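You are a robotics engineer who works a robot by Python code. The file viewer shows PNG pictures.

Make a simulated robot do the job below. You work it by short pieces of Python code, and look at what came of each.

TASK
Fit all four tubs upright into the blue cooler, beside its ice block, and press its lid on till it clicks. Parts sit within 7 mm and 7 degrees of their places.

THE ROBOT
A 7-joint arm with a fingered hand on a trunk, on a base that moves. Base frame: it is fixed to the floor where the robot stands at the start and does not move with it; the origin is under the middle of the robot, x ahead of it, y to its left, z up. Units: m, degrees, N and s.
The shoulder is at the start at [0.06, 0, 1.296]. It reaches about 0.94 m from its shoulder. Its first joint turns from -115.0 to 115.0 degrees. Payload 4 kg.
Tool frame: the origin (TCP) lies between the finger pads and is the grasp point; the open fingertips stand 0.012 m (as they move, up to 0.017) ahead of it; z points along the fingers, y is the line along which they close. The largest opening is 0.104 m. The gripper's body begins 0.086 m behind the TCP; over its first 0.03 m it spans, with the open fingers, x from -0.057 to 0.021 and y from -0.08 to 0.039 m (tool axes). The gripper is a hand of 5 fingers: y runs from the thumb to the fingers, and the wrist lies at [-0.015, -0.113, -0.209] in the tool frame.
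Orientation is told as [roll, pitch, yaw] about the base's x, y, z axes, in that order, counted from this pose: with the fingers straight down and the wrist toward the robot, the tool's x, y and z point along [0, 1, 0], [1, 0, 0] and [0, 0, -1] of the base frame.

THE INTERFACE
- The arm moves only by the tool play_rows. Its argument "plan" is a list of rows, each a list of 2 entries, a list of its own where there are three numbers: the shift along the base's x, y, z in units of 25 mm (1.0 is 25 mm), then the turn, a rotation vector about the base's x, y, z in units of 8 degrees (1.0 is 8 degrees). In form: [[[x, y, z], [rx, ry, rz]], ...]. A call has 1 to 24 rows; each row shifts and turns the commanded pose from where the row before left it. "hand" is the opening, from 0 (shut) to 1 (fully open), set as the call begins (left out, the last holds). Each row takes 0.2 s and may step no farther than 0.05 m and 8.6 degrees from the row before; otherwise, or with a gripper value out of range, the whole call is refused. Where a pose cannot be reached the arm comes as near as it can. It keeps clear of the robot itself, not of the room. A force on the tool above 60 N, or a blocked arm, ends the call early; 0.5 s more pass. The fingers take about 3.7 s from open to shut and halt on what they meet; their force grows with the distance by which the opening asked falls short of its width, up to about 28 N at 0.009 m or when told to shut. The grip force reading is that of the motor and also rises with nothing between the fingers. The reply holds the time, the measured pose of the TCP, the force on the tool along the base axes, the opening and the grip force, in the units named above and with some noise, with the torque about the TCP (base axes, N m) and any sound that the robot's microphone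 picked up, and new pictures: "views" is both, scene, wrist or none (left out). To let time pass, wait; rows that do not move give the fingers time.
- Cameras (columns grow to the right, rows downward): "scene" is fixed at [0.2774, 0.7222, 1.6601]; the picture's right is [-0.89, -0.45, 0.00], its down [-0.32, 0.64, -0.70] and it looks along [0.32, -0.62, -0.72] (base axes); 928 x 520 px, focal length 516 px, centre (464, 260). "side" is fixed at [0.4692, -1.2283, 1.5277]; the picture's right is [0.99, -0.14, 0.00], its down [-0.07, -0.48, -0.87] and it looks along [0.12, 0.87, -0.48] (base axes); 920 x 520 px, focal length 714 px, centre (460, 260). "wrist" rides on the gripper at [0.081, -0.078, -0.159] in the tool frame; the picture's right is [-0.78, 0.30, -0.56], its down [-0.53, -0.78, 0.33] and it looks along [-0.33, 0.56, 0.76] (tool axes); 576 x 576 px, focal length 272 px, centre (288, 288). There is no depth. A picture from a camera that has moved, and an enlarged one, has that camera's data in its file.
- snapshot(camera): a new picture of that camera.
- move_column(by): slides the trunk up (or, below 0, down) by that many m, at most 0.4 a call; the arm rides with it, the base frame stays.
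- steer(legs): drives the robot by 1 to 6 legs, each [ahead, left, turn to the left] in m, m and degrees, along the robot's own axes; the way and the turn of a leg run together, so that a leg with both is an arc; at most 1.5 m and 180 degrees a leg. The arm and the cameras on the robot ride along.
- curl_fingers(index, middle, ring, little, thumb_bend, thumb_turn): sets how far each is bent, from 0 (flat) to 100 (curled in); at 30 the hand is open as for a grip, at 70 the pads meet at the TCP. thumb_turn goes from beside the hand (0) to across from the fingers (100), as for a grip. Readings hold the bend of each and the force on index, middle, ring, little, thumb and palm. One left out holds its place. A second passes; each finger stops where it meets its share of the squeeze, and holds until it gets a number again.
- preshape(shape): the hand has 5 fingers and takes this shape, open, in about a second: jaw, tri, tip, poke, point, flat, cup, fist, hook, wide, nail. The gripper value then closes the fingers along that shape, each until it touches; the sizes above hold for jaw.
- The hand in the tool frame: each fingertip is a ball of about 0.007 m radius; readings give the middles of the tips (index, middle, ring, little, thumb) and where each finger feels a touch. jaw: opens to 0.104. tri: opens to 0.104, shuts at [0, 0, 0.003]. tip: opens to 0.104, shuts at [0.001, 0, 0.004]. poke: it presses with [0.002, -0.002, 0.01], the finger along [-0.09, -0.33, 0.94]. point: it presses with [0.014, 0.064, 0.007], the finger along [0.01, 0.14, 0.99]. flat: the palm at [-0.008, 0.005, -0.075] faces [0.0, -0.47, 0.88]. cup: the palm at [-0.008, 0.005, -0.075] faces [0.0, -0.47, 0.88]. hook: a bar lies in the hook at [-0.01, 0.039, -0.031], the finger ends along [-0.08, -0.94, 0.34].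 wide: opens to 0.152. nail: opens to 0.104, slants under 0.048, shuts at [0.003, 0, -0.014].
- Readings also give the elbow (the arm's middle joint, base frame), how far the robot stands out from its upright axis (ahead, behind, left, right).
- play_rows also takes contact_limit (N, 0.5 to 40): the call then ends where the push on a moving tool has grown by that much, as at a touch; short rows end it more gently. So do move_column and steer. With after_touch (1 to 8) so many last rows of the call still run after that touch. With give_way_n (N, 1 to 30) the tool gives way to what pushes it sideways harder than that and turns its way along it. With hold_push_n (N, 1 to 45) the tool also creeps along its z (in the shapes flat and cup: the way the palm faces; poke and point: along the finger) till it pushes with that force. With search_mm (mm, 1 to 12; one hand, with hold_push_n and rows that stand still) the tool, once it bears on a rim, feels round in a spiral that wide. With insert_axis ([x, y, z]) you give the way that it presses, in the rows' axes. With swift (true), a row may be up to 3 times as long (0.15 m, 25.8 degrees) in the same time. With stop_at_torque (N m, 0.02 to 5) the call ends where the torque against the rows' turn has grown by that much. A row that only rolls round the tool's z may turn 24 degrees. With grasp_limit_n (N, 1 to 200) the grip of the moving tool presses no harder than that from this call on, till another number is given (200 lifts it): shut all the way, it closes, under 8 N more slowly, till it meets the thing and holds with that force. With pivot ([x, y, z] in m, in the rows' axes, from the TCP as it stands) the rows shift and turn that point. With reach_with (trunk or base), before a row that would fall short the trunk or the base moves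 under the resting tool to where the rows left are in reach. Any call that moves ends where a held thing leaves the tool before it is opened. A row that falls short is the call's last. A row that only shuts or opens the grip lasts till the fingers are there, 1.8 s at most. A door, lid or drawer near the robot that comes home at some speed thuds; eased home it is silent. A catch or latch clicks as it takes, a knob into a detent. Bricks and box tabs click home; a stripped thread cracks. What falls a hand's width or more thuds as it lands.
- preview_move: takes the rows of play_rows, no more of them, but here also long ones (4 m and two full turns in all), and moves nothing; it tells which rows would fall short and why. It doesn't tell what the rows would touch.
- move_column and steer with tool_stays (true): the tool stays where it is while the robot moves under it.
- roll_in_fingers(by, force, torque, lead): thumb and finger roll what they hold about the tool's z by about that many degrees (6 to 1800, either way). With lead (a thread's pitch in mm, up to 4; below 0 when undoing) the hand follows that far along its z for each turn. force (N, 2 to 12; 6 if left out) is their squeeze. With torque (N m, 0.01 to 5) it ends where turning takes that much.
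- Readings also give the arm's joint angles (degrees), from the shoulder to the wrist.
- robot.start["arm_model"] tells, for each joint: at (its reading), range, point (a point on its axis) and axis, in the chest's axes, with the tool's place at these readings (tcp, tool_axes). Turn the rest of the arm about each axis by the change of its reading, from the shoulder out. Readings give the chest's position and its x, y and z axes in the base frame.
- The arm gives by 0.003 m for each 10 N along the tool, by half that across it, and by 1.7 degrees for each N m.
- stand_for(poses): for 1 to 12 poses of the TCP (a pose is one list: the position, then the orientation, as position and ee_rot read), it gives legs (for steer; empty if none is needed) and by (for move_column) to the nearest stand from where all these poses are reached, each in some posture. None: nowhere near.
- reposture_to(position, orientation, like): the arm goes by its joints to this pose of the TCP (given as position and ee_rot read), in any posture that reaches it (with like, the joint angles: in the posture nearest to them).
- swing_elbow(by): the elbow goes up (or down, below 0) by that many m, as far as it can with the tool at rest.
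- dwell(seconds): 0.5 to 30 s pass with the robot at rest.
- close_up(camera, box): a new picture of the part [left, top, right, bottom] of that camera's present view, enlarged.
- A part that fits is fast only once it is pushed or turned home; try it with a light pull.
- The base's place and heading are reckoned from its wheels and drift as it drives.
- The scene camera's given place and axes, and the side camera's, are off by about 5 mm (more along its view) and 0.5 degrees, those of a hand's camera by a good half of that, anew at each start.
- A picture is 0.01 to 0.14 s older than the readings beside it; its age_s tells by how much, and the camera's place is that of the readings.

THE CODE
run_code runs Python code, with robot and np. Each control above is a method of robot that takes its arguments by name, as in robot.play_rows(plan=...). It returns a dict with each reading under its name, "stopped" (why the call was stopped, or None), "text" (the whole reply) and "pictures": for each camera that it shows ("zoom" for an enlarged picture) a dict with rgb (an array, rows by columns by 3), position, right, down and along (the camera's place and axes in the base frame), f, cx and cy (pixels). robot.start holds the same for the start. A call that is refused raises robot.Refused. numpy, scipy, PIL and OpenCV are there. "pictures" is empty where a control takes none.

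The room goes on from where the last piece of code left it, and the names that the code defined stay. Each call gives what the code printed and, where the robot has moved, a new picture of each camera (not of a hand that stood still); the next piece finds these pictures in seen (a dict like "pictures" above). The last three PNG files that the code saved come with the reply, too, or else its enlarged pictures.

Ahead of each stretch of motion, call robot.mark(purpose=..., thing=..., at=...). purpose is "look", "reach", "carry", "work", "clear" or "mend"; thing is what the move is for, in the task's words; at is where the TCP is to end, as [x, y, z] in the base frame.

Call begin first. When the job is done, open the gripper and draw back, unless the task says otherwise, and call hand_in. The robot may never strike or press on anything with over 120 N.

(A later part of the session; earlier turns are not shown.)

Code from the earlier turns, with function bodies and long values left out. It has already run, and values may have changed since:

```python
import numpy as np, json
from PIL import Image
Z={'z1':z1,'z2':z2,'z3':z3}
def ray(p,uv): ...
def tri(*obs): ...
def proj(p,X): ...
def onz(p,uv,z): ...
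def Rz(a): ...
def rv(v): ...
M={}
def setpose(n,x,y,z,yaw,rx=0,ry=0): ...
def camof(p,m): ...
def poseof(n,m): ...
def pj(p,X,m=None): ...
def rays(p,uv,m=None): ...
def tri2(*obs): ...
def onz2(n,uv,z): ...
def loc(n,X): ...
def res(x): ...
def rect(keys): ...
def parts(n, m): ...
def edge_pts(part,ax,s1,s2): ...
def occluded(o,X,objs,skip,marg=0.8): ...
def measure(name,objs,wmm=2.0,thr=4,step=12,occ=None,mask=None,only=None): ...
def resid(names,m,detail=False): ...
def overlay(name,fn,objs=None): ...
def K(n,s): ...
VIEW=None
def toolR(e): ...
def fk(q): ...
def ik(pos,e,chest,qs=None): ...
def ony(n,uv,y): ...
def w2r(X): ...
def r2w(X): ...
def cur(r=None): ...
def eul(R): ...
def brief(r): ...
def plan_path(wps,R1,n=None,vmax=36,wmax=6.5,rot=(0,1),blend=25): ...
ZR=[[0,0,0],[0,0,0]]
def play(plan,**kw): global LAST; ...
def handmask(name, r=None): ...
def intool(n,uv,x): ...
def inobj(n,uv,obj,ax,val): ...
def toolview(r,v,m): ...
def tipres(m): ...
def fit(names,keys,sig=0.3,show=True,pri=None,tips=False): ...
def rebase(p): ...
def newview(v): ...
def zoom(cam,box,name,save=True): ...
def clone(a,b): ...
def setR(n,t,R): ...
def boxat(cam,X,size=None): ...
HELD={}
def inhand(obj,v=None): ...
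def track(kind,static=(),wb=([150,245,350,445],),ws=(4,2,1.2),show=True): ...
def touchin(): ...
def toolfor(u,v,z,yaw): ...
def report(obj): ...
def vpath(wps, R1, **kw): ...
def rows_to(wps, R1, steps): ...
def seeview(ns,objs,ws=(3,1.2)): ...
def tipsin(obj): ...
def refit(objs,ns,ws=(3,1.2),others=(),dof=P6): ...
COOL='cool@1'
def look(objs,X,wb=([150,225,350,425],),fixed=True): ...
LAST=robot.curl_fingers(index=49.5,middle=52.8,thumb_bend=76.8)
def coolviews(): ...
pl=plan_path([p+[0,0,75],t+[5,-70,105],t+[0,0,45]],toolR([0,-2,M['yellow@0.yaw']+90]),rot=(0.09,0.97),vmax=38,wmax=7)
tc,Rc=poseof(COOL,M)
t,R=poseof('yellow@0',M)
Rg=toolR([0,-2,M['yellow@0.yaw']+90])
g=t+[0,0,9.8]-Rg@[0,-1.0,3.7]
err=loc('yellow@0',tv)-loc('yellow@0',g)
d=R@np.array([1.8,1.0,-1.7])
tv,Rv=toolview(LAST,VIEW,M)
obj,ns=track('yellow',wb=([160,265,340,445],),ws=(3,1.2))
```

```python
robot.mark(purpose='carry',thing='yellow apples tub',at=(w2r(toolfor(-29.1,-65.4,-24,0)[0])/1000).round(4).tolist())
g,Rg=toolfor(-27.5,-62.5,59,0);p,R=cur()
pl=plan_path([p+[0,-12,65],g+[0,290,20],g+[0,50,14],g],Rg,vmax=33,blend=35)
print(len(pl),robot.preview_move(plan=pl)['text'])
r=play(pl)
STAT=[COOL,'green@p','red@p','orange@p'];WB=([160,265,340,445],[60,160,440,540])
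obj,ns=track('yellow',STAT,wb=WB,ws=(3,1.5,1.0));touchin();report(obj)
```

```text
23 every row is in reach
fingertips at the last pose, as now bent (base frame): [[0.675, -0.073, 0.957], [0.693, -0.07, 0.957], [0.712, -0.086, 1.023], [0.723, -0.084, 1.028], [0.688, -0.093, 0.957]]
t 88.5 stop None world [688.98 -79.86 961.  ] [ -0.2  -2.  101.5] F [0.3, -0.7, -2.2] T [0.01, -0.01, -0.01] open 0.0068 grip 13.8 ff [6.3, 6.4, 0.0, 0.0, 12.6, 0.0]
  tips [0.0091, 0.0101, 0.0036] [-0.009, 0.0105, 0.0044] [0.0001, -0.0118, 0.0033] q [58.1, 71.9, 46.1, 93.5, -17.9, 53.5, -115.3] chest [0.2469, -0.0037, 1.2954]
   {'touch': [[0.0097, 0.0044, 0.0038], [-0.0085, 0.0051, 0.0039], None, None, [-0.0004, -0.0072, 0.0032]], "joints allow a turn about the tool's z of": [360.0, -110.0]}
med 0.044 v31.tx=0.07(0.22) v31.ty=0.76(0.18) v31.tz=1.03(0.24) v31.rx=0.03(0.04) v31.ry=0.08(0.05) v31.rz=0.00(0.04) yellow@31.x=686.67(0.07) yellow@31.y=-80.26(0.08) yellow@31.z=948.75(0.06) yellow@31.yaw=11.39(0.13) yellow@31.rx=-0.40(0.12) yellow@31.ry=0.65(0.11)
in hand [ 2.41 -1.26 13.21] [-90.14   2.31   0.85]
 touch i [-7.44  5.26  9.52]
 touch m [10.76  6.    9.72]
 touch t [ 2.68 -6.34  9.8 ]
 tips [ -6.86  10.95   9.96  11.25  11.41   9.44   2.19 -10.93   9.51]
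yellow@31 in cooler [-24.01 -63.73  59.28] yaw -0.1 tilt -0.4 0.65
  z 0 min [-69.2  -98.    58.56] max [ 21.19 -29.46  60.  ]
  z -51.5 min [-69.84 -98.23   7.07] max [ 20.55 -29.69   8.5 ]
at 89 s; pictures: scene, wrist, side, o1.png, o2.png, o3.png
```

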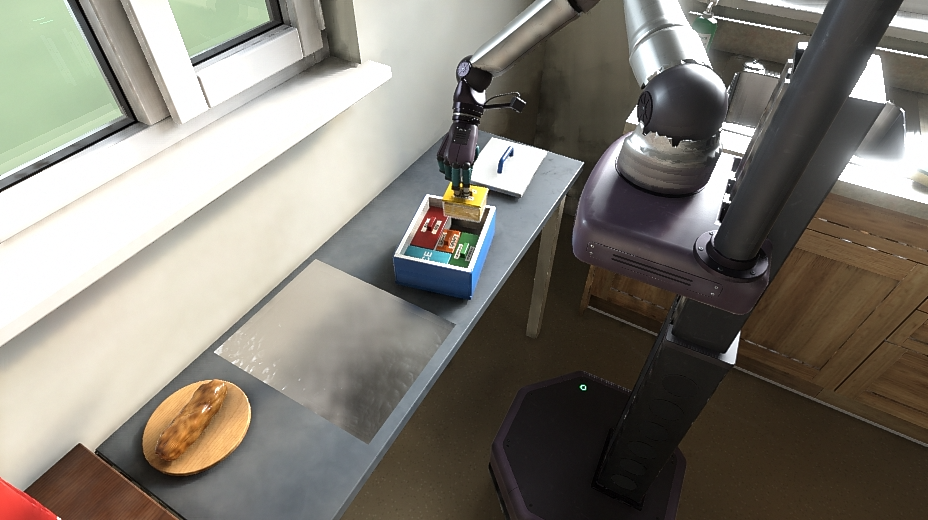

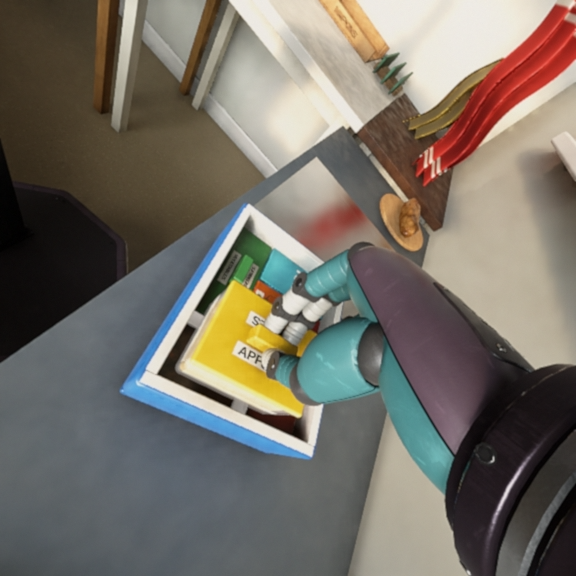

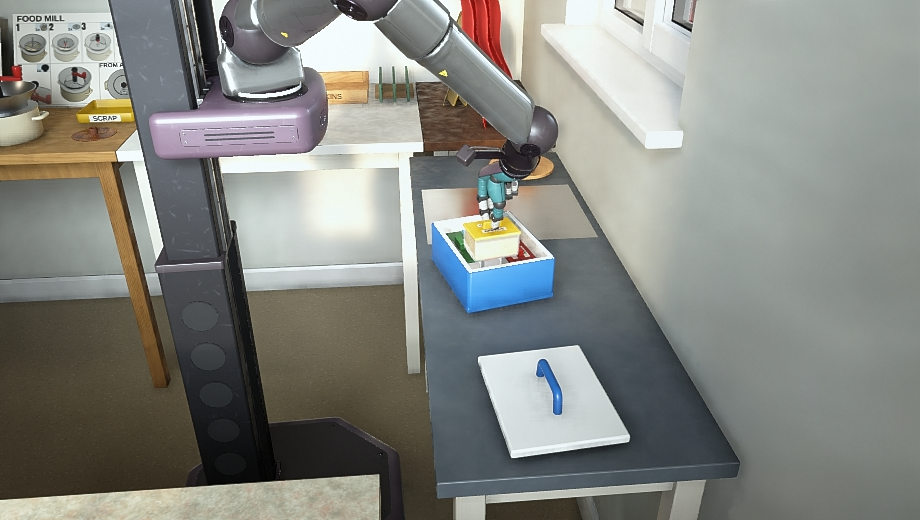

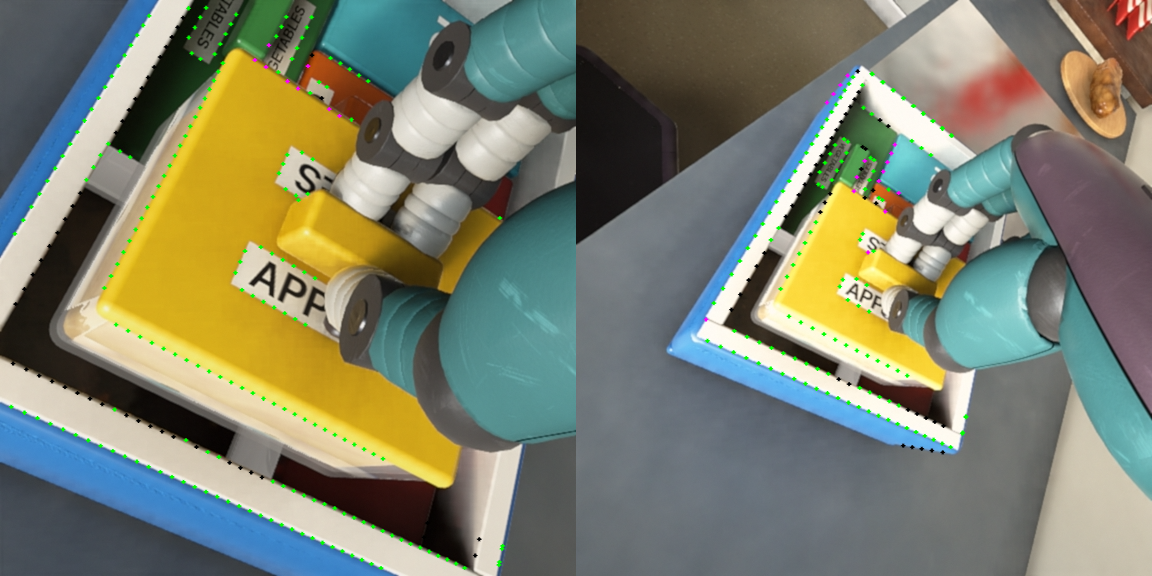

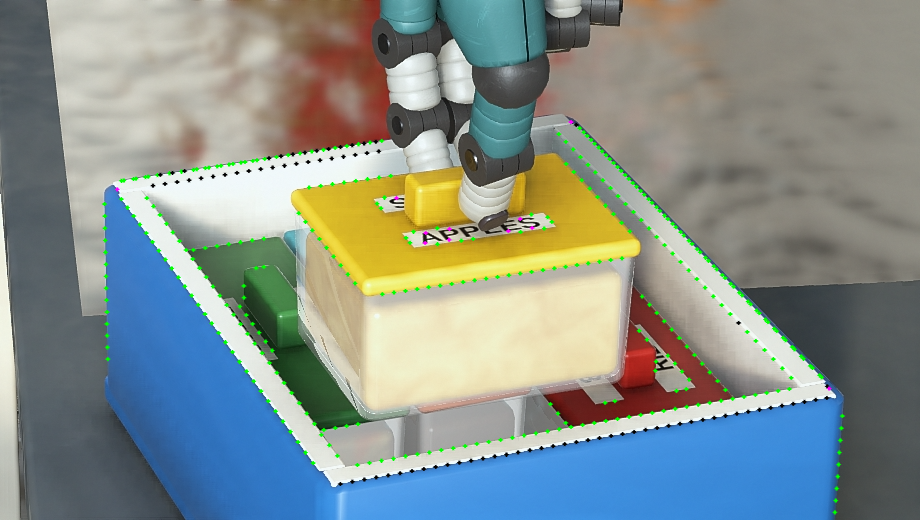

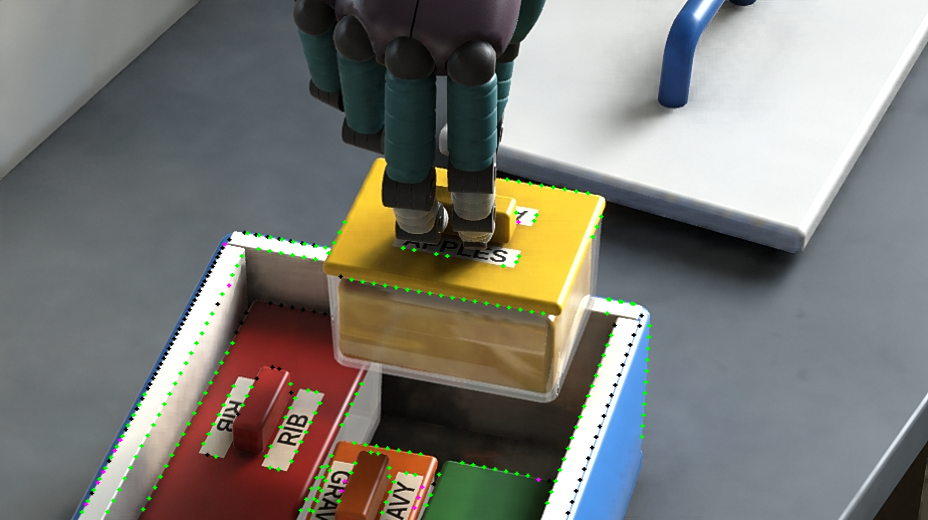

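```python
g1,Rg=toolfor(-26.5,-64.0,50,-0.1);g2,_=toolfor(-28.3,-65.0,32,-0.1)
r=play(rows_to([g1,g2],Rg,[2,4]),contact_limit=3)
obj,ns=track('yellow',STAT,wb=WB,ws=(2.5,1.5,1.0),show=False);report(obj)
if r['stopped'] is None:
    g1,Rg=toolfor(-29.1,-65.4,29.5,-0.1);g2,_=toolfor(-29.1,-65.4,9,-0.1)
    r=play(rows_to([g1,g2],Rg,[2,5]),contact_limit=3)
    obj,ns=track('yellow',STAT,wb=WB,ws=(2,1.0));touchin();report(obj)
```

```text
t 90.2 stop None world [683.48 -80.68 932.8 ] [ -0.8  -2.3 101. ] F [0.2, 0.4, -2.2] T [0.03, 0.0, -0.02] open 0.0068 grip 14.0 ff [6.3, 6.3, 0.1, 0.0, 12.7, 0.1]
  tips [0.0091, 0.0101, 0.0036] [-0.009, 0.0105, 0.0044] [0.0001, -0.0118, 0.0033] q [58.3, 75.3, 44.6, 92.8, -19.0, 51.0, -117.0] chest [0.2469, -0.0038, 1.2954]
   {'touch': [[0.0082, 0.005, 0.0039], [-0.0092, 0.0047, 0.0034], None, None, [-0.0004, -0.0064, 0.0037]], "joints allow a turn about the tool's z of": [310.0, -110.0]}
med 0.044 v32.tx=0.90(0.22) v32.ty=0.86(0.18) v32.tz=1.62(0.27) v32.rx=0.09(0.05) v32.ry=0.01(0.06) v32.rz=0.06(0.04) yellow@32.x=682.24(0.06) yellow@32.y=-80.63(0.07) yellow@32.z=921.16(0.06) yellow@32.yaw=10.84(0.13) yellow@32.rx=0.07(0.13) yellow@32.ry=0.01(0.11)
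in hand [ 2.38 -1.26 13.33] [-90.23   2.32   0.81]
yellow@32 in cooler [-28.42 -63.21  31.69] yaw -0.64 tilt 0.07 0.01
  z 0 min [-73.94 -97.91  31.65] max [ 17.1  -28.51  31.74]
  z -51.5 min [-73.94 -97.85 -19.85] max [ 17.11 -28.45 -19.76]
t 92.1 stop None world [683.39 -82.58 911.5 ] [ -0.8  -2.4 101.9] F [0.8, -0.5, -2.8] T [-0.02, -0.03, 0.01] open 0.0068 grip 13.8 ff [6.3, 6.5, 0.0, 0.1, 12.6, 0.0]
  tips [0.0091, 0.0101, 0.0036] [-0.009, 0.0105, 0.0044] [0.0001, -0.0118, 0.0033] q [57.5, 78.3, 43.3, 90.5, -20.1, 50.8, -118.6] chest [0.247, -0.0038, 1.2954]
   {'touch': [[0.0083, 0.0053, 0.0049], [-0.0087, 0.0053, 0.0036], None, None, [-0.0002, -0.0074, 0.0036]], "joints allow a turn about the tool's z of": [250.0, -110.0]}
med 0.055 v33.tx=0.71(0.23) v33.ty=0.05(0.18) v33.tz=0.18(0.28) v33.rx=0.04(0.05) v33.ry=0.03(0.06) v33.rz=0.00(0.04) yellow@33.x=682.13(0.06) yellow@33.y=-83.51(0.08) yellow@33.z=898.43(0.06) yellow@33.yaw=11.68(0.15) yellow@33.rx=0.06(0.14) yellow@33.ry=0.02(0.12)
in hand [ 2.26 -1.26 13.23] [-90.22   2.39   0.79]
 touch i [-6.18  6.19  8.51]
 touch m [10.8   6.19 10.05]
 touch t [ 2.35 -6.53  9.4 ]
 tips [ -7.01  10.92  10.    11.09  11.42   9.47   2.07 -10.94   9.51]
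yellow@33 in cooler [-29.1  -66.01   8.96] yaw 0.2 tilt 0.06 0.02
  z 0 min [ -74.36 -100.36    8.92] max [ 16.16 -31.66   9.  ]
  z -51.5 min [ -74.37 -100.31  -42.58] max [ 16.15 -31.61 -42.5 ]
at 92 s; pictures: scene, wrist, side, o1.png, o2.png, o3.png
```

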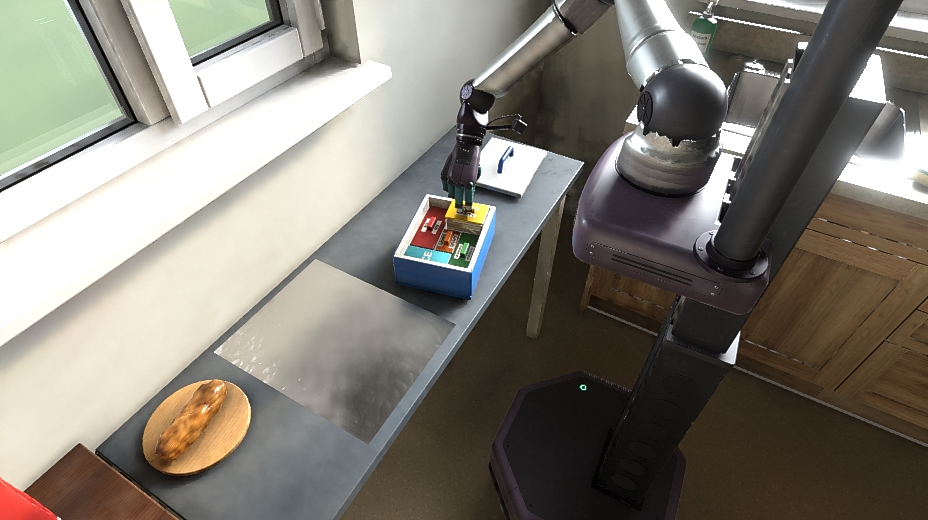

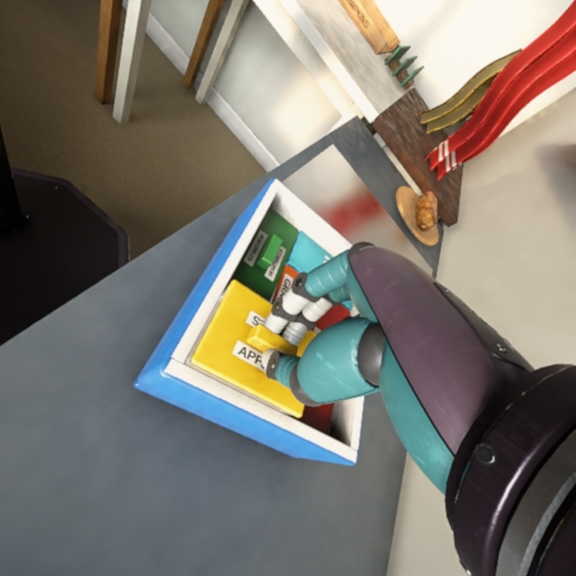

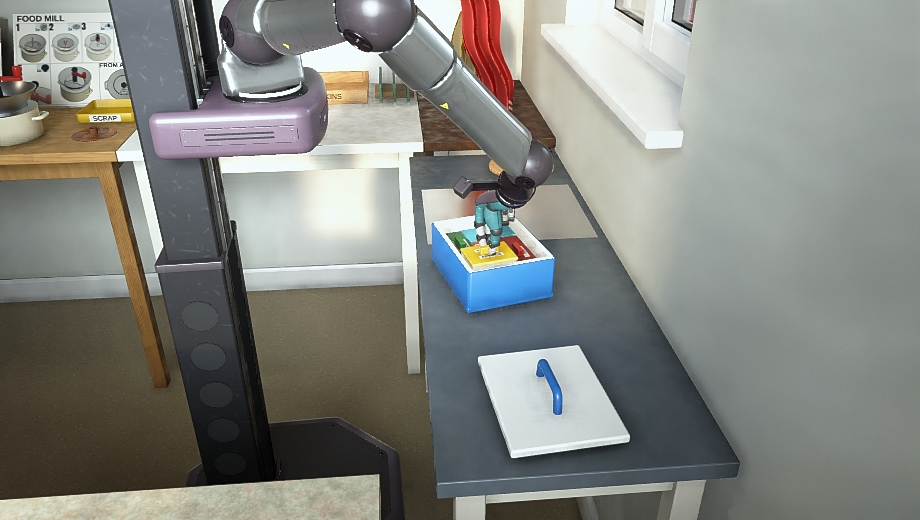

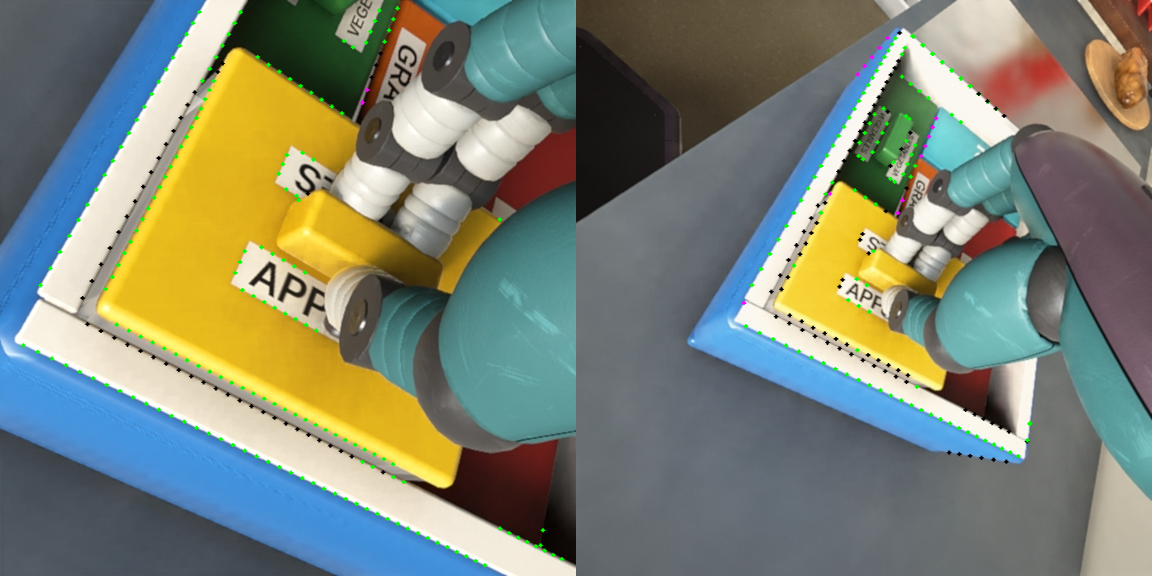

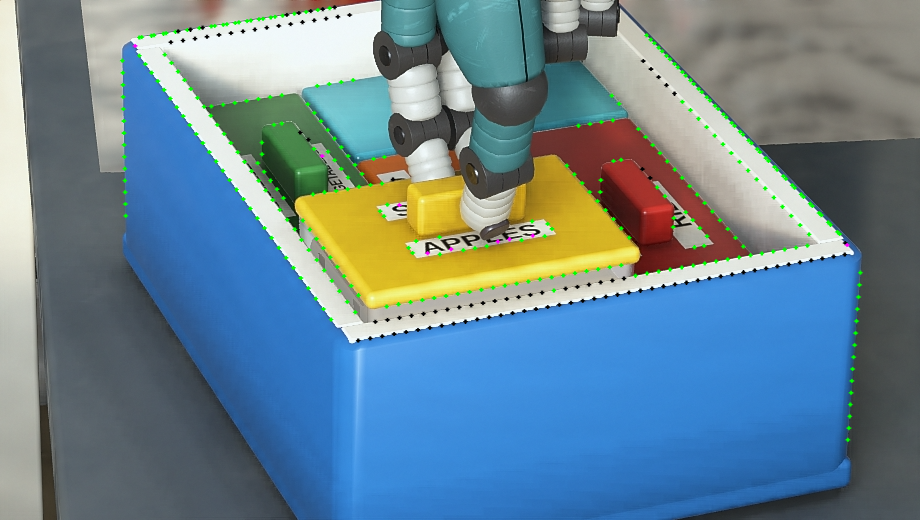

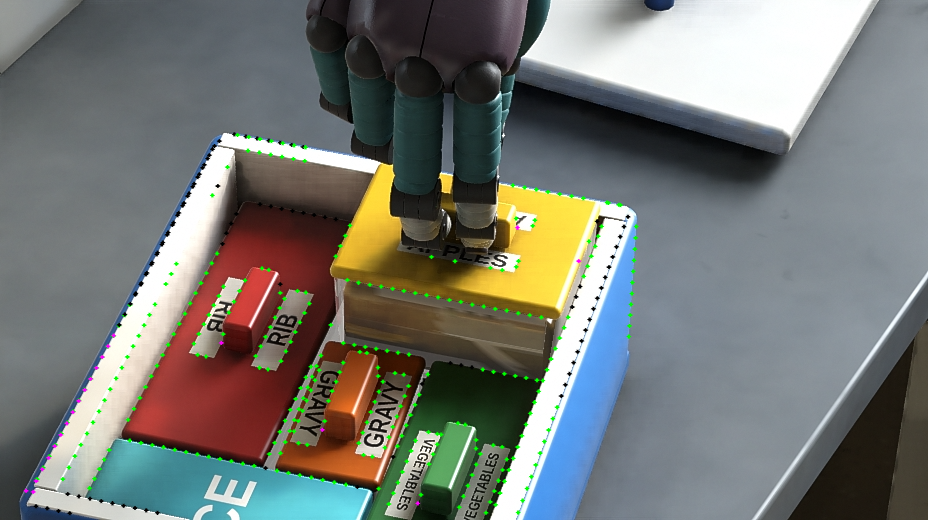

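```python
g1,Rg=toolfor(-29.0,-65.0,7,0);g2,_=toolfor(-29.1,-65.5,-16,0);g3,_=toolfor(-29.1,-65.5,-25,0)
r=play(rows_to([g1,g2,g3],Rg,[1,6,5])+[ZR,ZR],contact_limit=3)
H0=dict(HELD)
obj,ns=track('yellow',STAT,wb=WB,ws=(1.5,.8));touchin();report(obj)
```

```text
t 95.1 stop None world [683.09 -81.68 878.  ] [ -0.7  -2.4 101.8] F [0.1, -0.1, -0.1] T [0.03, 0.01, 0.01] open 0.0065 grip 14.3 ff [6.8, 7.0, 0.0, 0.1, 13.3, 0.1]
  tips [0.0091, 0.0101, 0.0036] [-0.009, 0.0105, 0.0044] [0.0001, -0.0118, 0.0033] q [56.4, 82.5, 41.6, 87.7, -21.2, 49.2, -120.0] chest [0.2469, -0.0037, 1.2954]
   {'mean force': [-0.25, 0.35, -1.11], 'touch': [[0.0089, 0.005, 0.0039], [-0.0086, 0.0051, 0.0041], None, None, [0.0005, -0.0073, 0.0032]], "joints allow a turn about the tool's z of": [180.0, -110.0]}
med 0.042 v34.tx=0.08(0.22) v34.ty=0.32(0.15) v34.tz=0.39(0.31) v34.rx=0.09(0.06) v34.ry=-0.03(0.07) v34.rz=0.06(0.04) yellow@34.x=681.47(0.09) yellow@34.y=-82.34(0.09) yellow@34.z=865.84(0.10) yellow@34.yaw=11.68(0.21) yellow@34.rx=-0.09(0.16) yellow@34.ry=-0.33(0.23)
in hand [ 2.09 -1.47 12.67] [-90.17   2.64   0.44]
 touch i [-6.9   6.04  9.01]
 touch m [10.6   6.19  8.95]
 touch t [ 1.53 -6.26  9.2 ]
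 tips [ -7.11  11.12   9.54  10.99  11.6    8.9    1.95 -10.75   8.9 ]
yellow@34 in cooler [-29.52 -64.73 -23.63] yaw 0.2 tilt -0.09 -0.33
  z 0 min [-74.78 -99.08 -23.97] max [ 15.74 -30.38 -23.3 ]
  z -51.5 min [-74.5  -99.22 -75.47] max [ 16.01 -30.52 -74.8 ]
at 95 s; pictures: scene, wrist, side, o1.png, o2.png, o3.png
```

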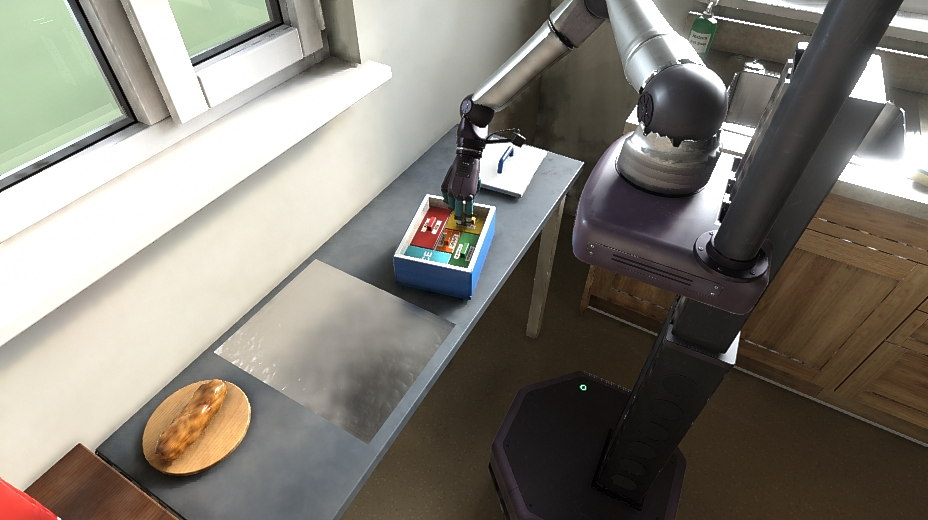

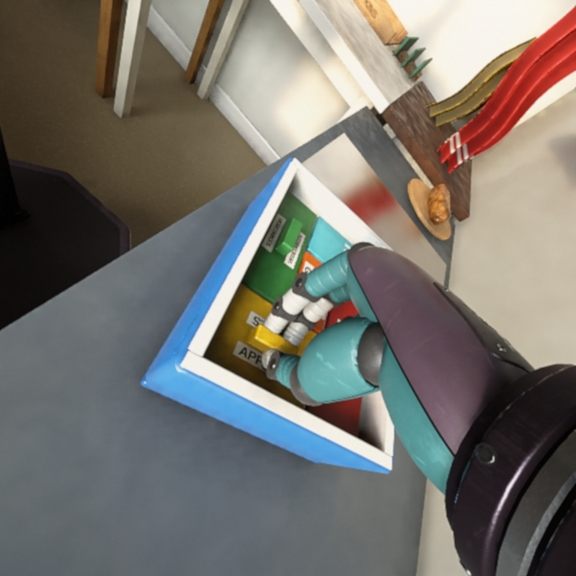

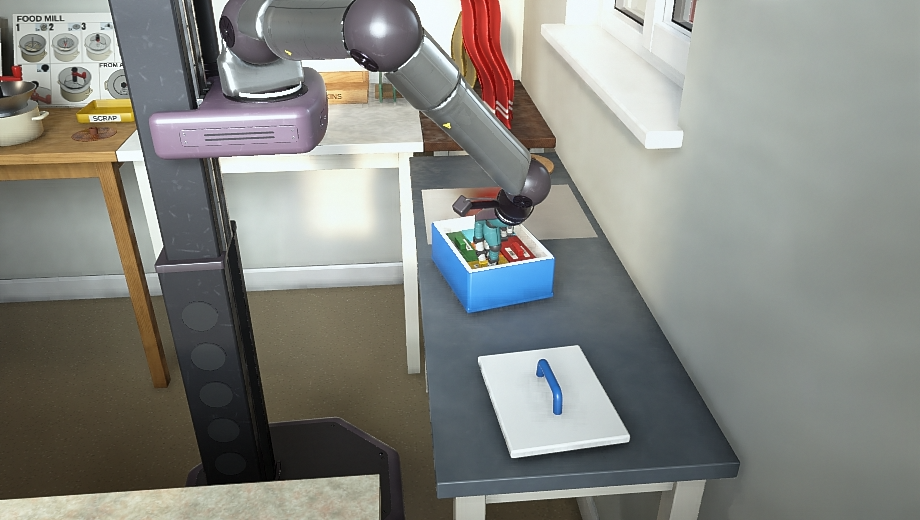

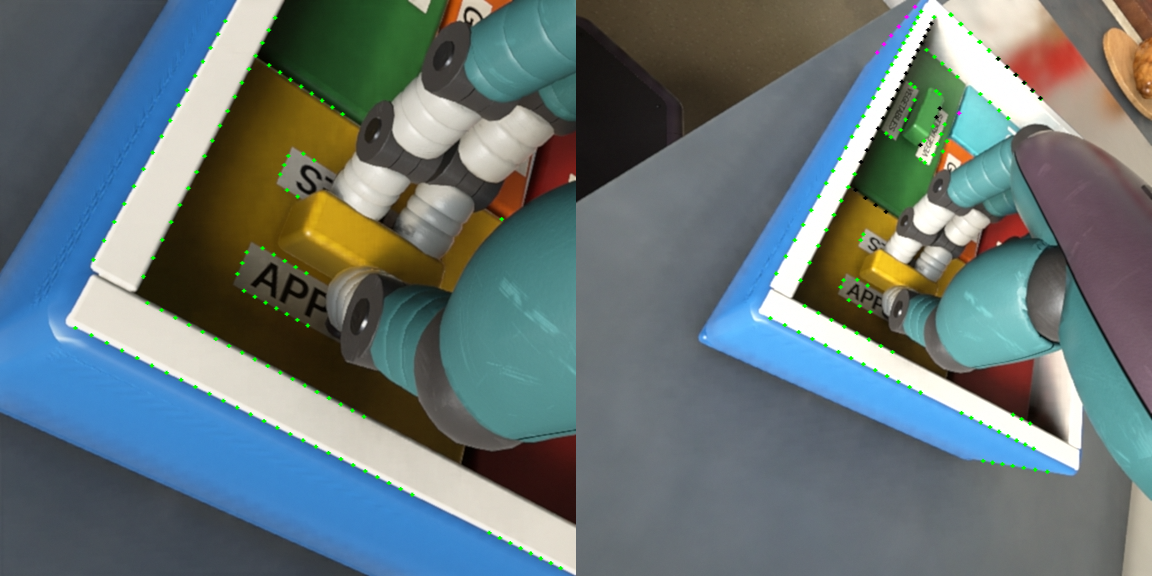

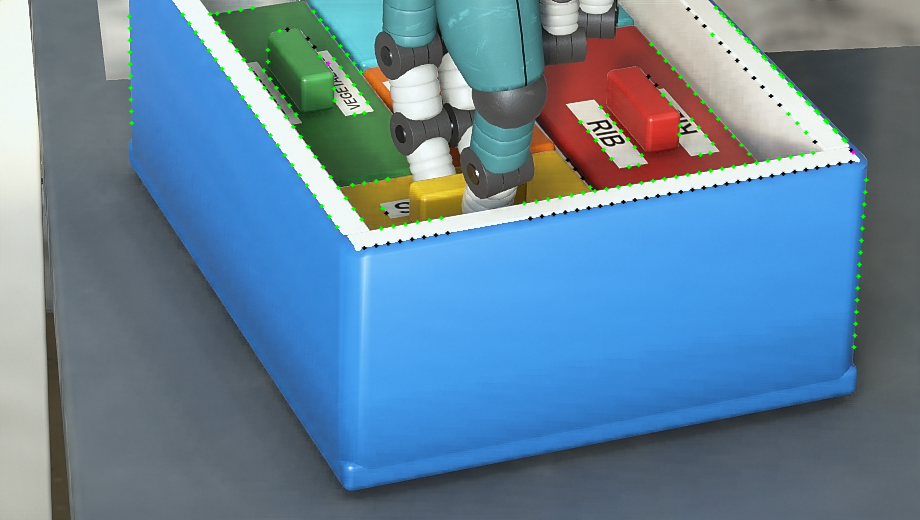

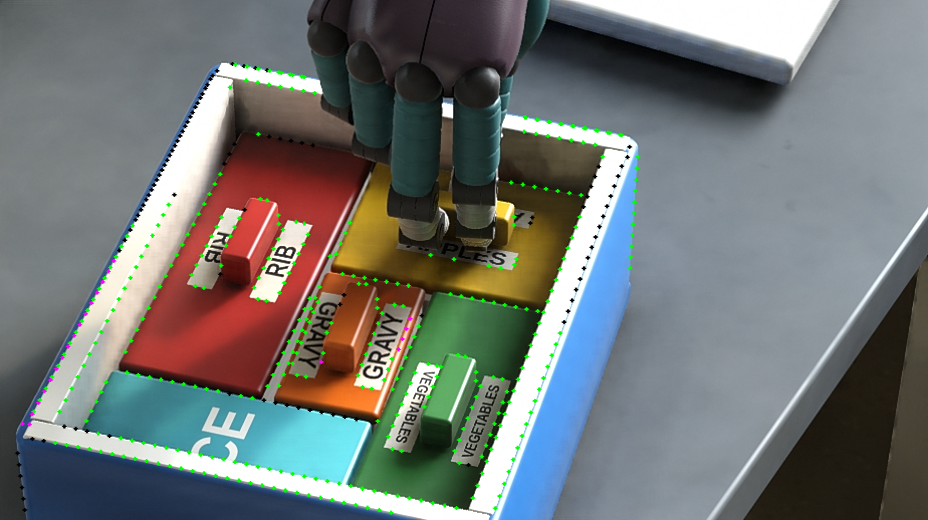

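```python
clone(obj,'yellow@p')
p,R=cur();t,Rl=poseof('lid@0',M);bar=t+[0,0,M['lid.hh']]
robot.mark(purpose='clear',thing='yellow apples tub',at=(w2r(p+[0,0,45])/1000).round(4).tolist())
r=play([ZR,ZR],hand=0.175)
if max(r['finger forces'])<0.5:
    pl=plan_path([p+[0,0,70],bar+[-5,70,95],bar+[0,0,38]],toolR([0,-2,M['lid@0.yaw']]),rot=(0.12,0.95),vmax=36,wmax=7.5)
    print(len(pl),robot.preview_move(plan=pl)['text'])
    robot.mark(purpose='reach',thing="cooler's lid",at=(w2r(bar)/1000).round(4).tolist())
    r=play(pl)
    look(['lid@0'],bar,wb=([150,245,350,445],[60,160,440,540]),fixed=False)
    ns=coolviews();PL=['green@p','red@p','orange@p','yellow@p'];refit(PL+[COOL],ns,ws=(1.5,.8),dof='x y z yaw')
    for o in PL: report(o)
    Image.fromarray(Z[ns[1]]['rgb']).save('o2.png');Image.fromarray(Z[ns[0]]['rgb']).save('o3.png')
```

```text
t 96.3 stop None world [682.89 -82.78 878.  ] [ -0.7  -2.4 101.8] F [0.0, -0.9, 2.1] T [-0.06, -0.02, -0.01] open 0.0187 grip 0.0 ff [0.0, 0.0, 0.1, 0.0, 1.5, 0.1]
  tips [0.0093, 0.016, 0.0035] [-0.0086, 0.0162, 0.0035] [0.0, -0.0173, 0.0032] q [56.3, 82.6, 41.6, 87.5, -21.2, 49.3, -120.0] chest [0.2467, -0.0037, 1.2954]
   {'mean force': [-0.14, 0.44, 0.83], 'touch': [None, None, None, None, [0.0029, -0.0205, 0.0124]], "joints allow a turn about the tool's z of": [180.0, -110.0]}
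at 96 s; pictures: scene, wrist, side
```

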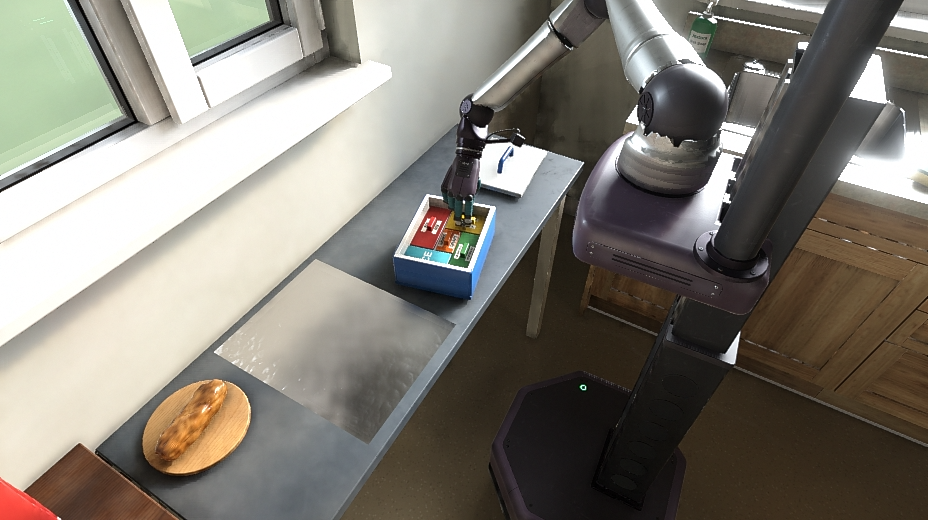

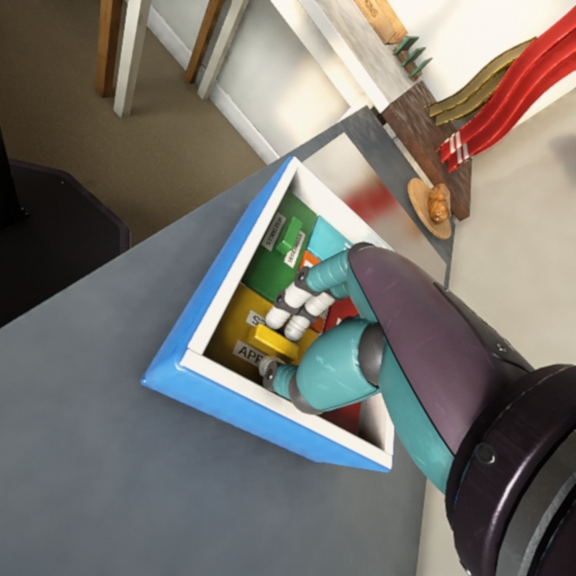

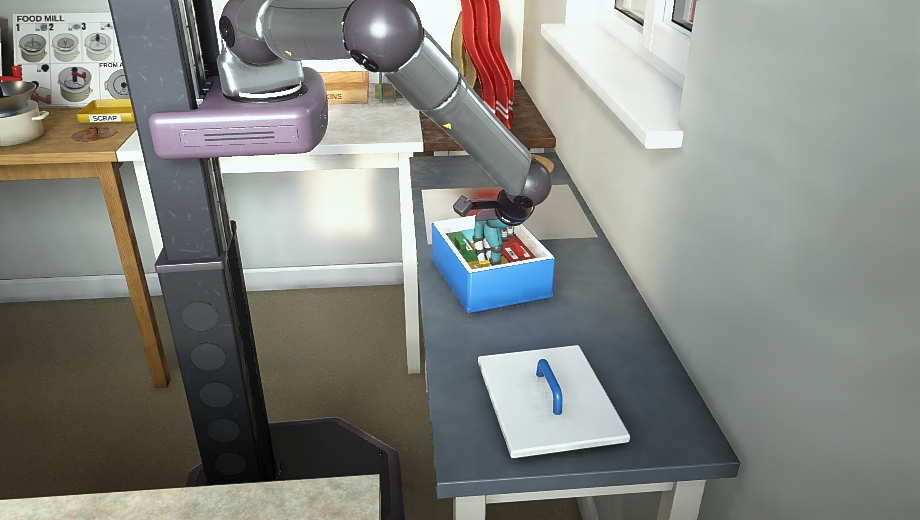

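```python
p,R=cur()
pl=plan_path([p+[0,0,70],bar+[-5,70,95],bar+[0,0,42]],toolR([0,-2,M['lid@0.yaw']]),rot=(0.12,0.95),vmax=36,wmax=7.5)
print(len(pl),robot.preview_move(plan=pl)['text'])
robot.mark(purpose='reach',thing="cooler's lid",at=(w2r(bar)/1000).round(4).tolist())
r=play(pl)
if r['stopped'] is None:
    look(['lid@0'],bar,wb=([150,245,350,445],[60,160,440,540]),fixed=False)
    ns=coolviews();PL=['green@p','red@p','orange@p','yellow@p'];refit(PL+[COOL],ns,ws=(1.5,.8),dof='x y z yaw')
    for o in PL: report(o)
    Image.fromarray(Z[ns[1]]['rgb']).save('o2.png');Image.fromarray(Z[ns[0]]['rgb']).save('o3.png')
```

```text
19 every row is in reach
fingertips at the last pose, as now bent (base frame): [[0.736, -0.392, 0.889], [0.737, -0.41, 0.889], [0.715, -0.427, 0.959], [0.714, -0.439, 0.964], [0.703, -0.402, 0.889]]
t 100.6 stop None world [ 722.52 -398.94  893.5 ] [ 0.1 -2.   2.6] F [0.8, -0.4, 0.4] T [0.01, -0.01, 0.02] open 0.0186 grip 0.1 ff [0.0, 0.0, 0.0, 0.0, 0.0, 0.0]
  tips [0.0093, 0.016, 0.0035] [-0.0086, 0.0162, 0.0035] [0.0, -0.0173, 0.0032] q [78.2, 80.2, 36.6, 76.7, 6.9, 15.2, -83.5] chest [0.2458, -0.0028, 1.2961]
   {"joints allow a turn about the tool's z of": [200.0, -90.0]}
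med 0.031 v35.tx=0.05(0.25) v35.ty=0.12(0.35) v35.tz=-0.39(0.24) v35.rx=-0.04(0.07) v35.ry=0.00(0.06) v35.rz=0.05(0.06)
tips in lid@0 [ 17.24   9.62  70.45  17.36  -8.28  70.44 -16.09   0.46  69.58]
med 0.041 green@p.x=642.30(0.71) green@p.y=9.08(1.42) green@p.z=863.76(1.52) green@p.yaw=101.36(0.16) red@p.x=748.39(0.99) red@p.y=-31.32(1.62) red@p.z=865.49(1.69) red@p.yaw=100.94(0.11) orange@p.x=692.32(1.00) orange@p.y=-8.59(1.79) orange@p.z=863.94(1.90) orange@p.yaw=103.21(0.20) yellow@p.x=682.86(0.89) yellow@p.y=-84.75(1.77) yellow@p.z=863.53(1.73) yellow@p.yaw=12.14(0.22) cool@1.x=697.54(0.06) cool@1.y=-13.06(0.09) cool@1.z=889.38(0.07) cool@1.yaw=11.50(0.04)
green@p in cooler [-49.72  32.7  -25.62] yaw 89.86 tilt -0.03 -0.2
  z 0 min [-73.97 -31.55 -25.78] max [-25.46  96.96 -25.47]
  z -51.5 min [-73.8  -31.61 -77.28] max [-25.29  96.9  -76.96]
red@p in cooler [ 46.19 -28.03 -23.89] yaw 89.44 tilt -0.06 0.28
  z 0 min [ 17.49 -99.95 -24.03] max [ 74.89  43.88 -23.74]
  z -51.5 min [ 17.23 -99.95 -75.53] max [ 74.63  43.88 -75.24]
orange@p in cooler [ -4.23   5.41 -25.44] yaw 91.71 tilt 0.0 0.0
  z 0 min [-25.4  -31.84 -25.44] max [ 16.94  42.67 -25.44]
  z -51.5 min [-25.4  -31.84 -76.94] max [ 16.94  42.67 -76.94]
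yellow@p in cooler [-28.67 -67.33 -25.85] yaw 0.64 tilt -0.09 -0.33
  z 0 min [ -74.19 -102.03  -26.19] max [ 16.85 -32.64 -25.51]
  z -51.5 min [ -73.92 -102.17  -77.68] max [ 17.13 -32.78 -77.01]
at 101 s; pictures: scene, wrist, side, o1.png, o2.png, o3.png
```

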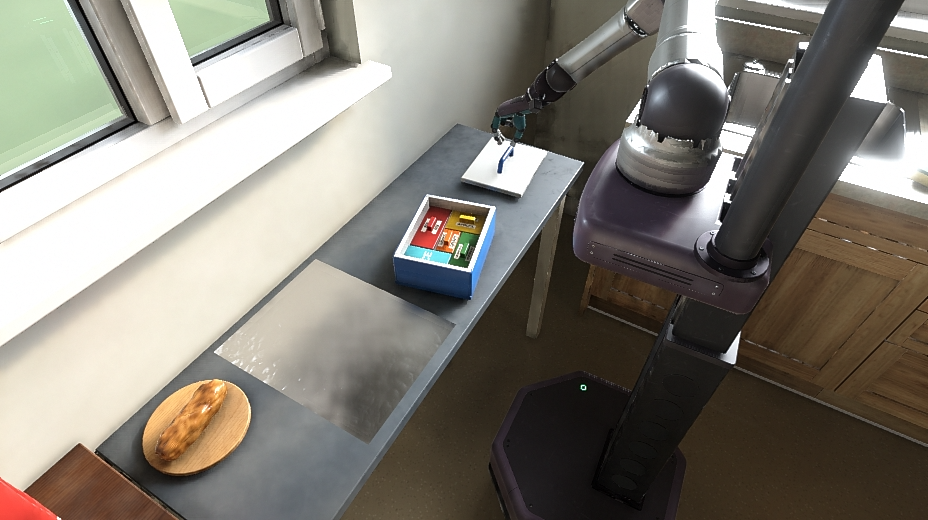

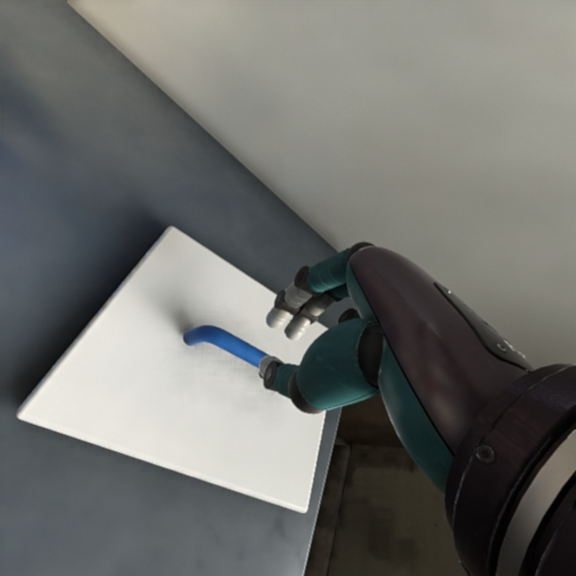

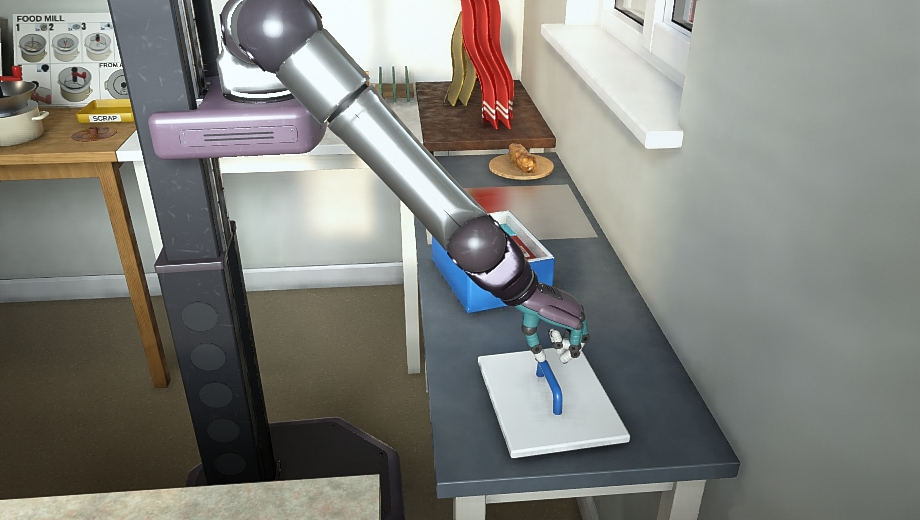

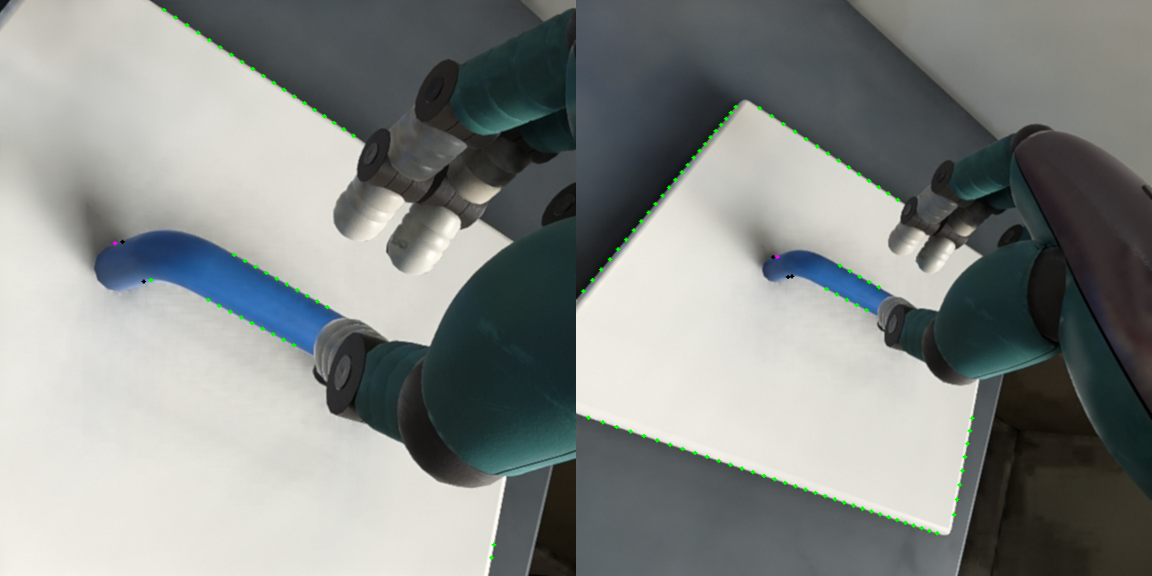

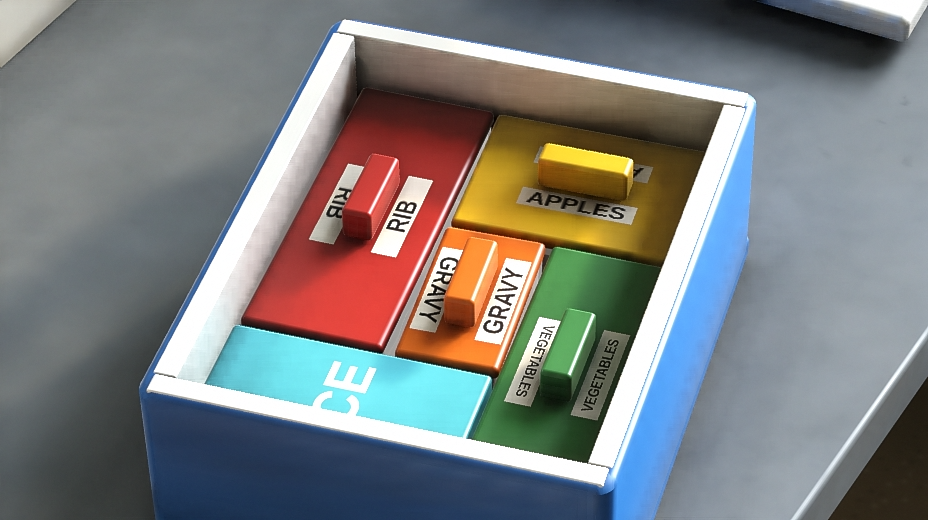

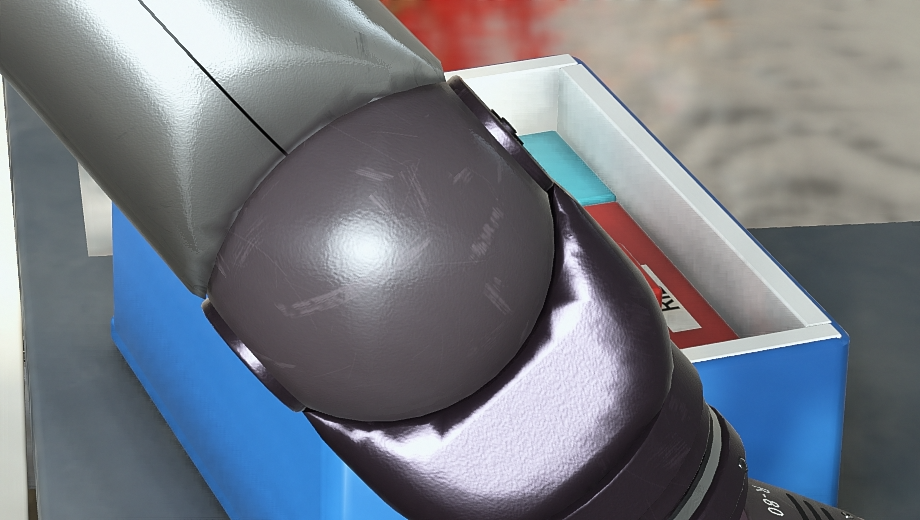

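```python
for o in PL: M[o+'.z']=865.55
setpose(COOL,697.52,-13.02,889.48,11.49)
refit(PL,ns[1:],ws=(1.5,.8),others=[COOL],dof='x y yaw')
Rg=toolR([0,-2,M['lid@0.yaw']]);g=bar-Rg@[0,-1.0,1.3]
r=play(vpath([g+[0,0,20],g],Rg,n=6,rot=(0,.55),blend=6),hand=0.28,contact_limit=5)
look(['lid@0'],bar,wb=([150,245,350,445],[0,176,400,576]),fixed=False)
tv,Rv=toolview(LAST,VIEW,M);err=tv-g;print(err)
```

```text
med 0.043 green@p.x=641.47(0.05) green@p.y=10.76(0.09) green@p.yaw=101.32(0.16) red@p.x=748.36(0.05) red@p.y=-31.27(0.13) red@p.yaw=100.95(0.11) orange@p.x=691.46(0.06) orange@p.y=-7.08(0.09) orange@p.yaw=103.21(0.20) yellow@p.x=682.34(0.10) yellow@p.y=-84.97(0.12) yellow@p.yaw=11.90(0.30)
t 103.0 stop None world [ 723.22 -398.54  853.2 ] [ 0.  -2.   2.6] F [0.6, 0.4, -0.1] T [-0.04, -0.02, -0.01] open 0.0287 grip 0.0 ff [0.0, 0.0, 0.0, 0.0, 0.1, 0.0]
  tips [0.0096, 0.0225, 0.0047] [-0.0076, 0.022, 0.0044] [0.0001, -0.0218, 0.0034] q [78.0, 86.4, 37.1, 72.4, 5.5, 14.4, -85.7] chest [0.2458, -0.0028, 1.2961]
   {"joints allow a turn about the tool's z of": [190.0, -80.0]}
med 0.036 v37.tx=-0.77(0.22) v37.ty=-0.87(0.28) v37.tz=-0.59(0.22) v37.rx=-0.05(0.06) v37.ry=-0.02(0.06) v37.rz=0.03(0.06)
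tips in lid@0 [ 23.67   9.22  29.02  23.08  -7.98  29.32 -20.7   -0.07  28.77]
[ 0.03 -0.27 -0.11]
at 103 s; pictures: scene, wrist, side, o1.png
```

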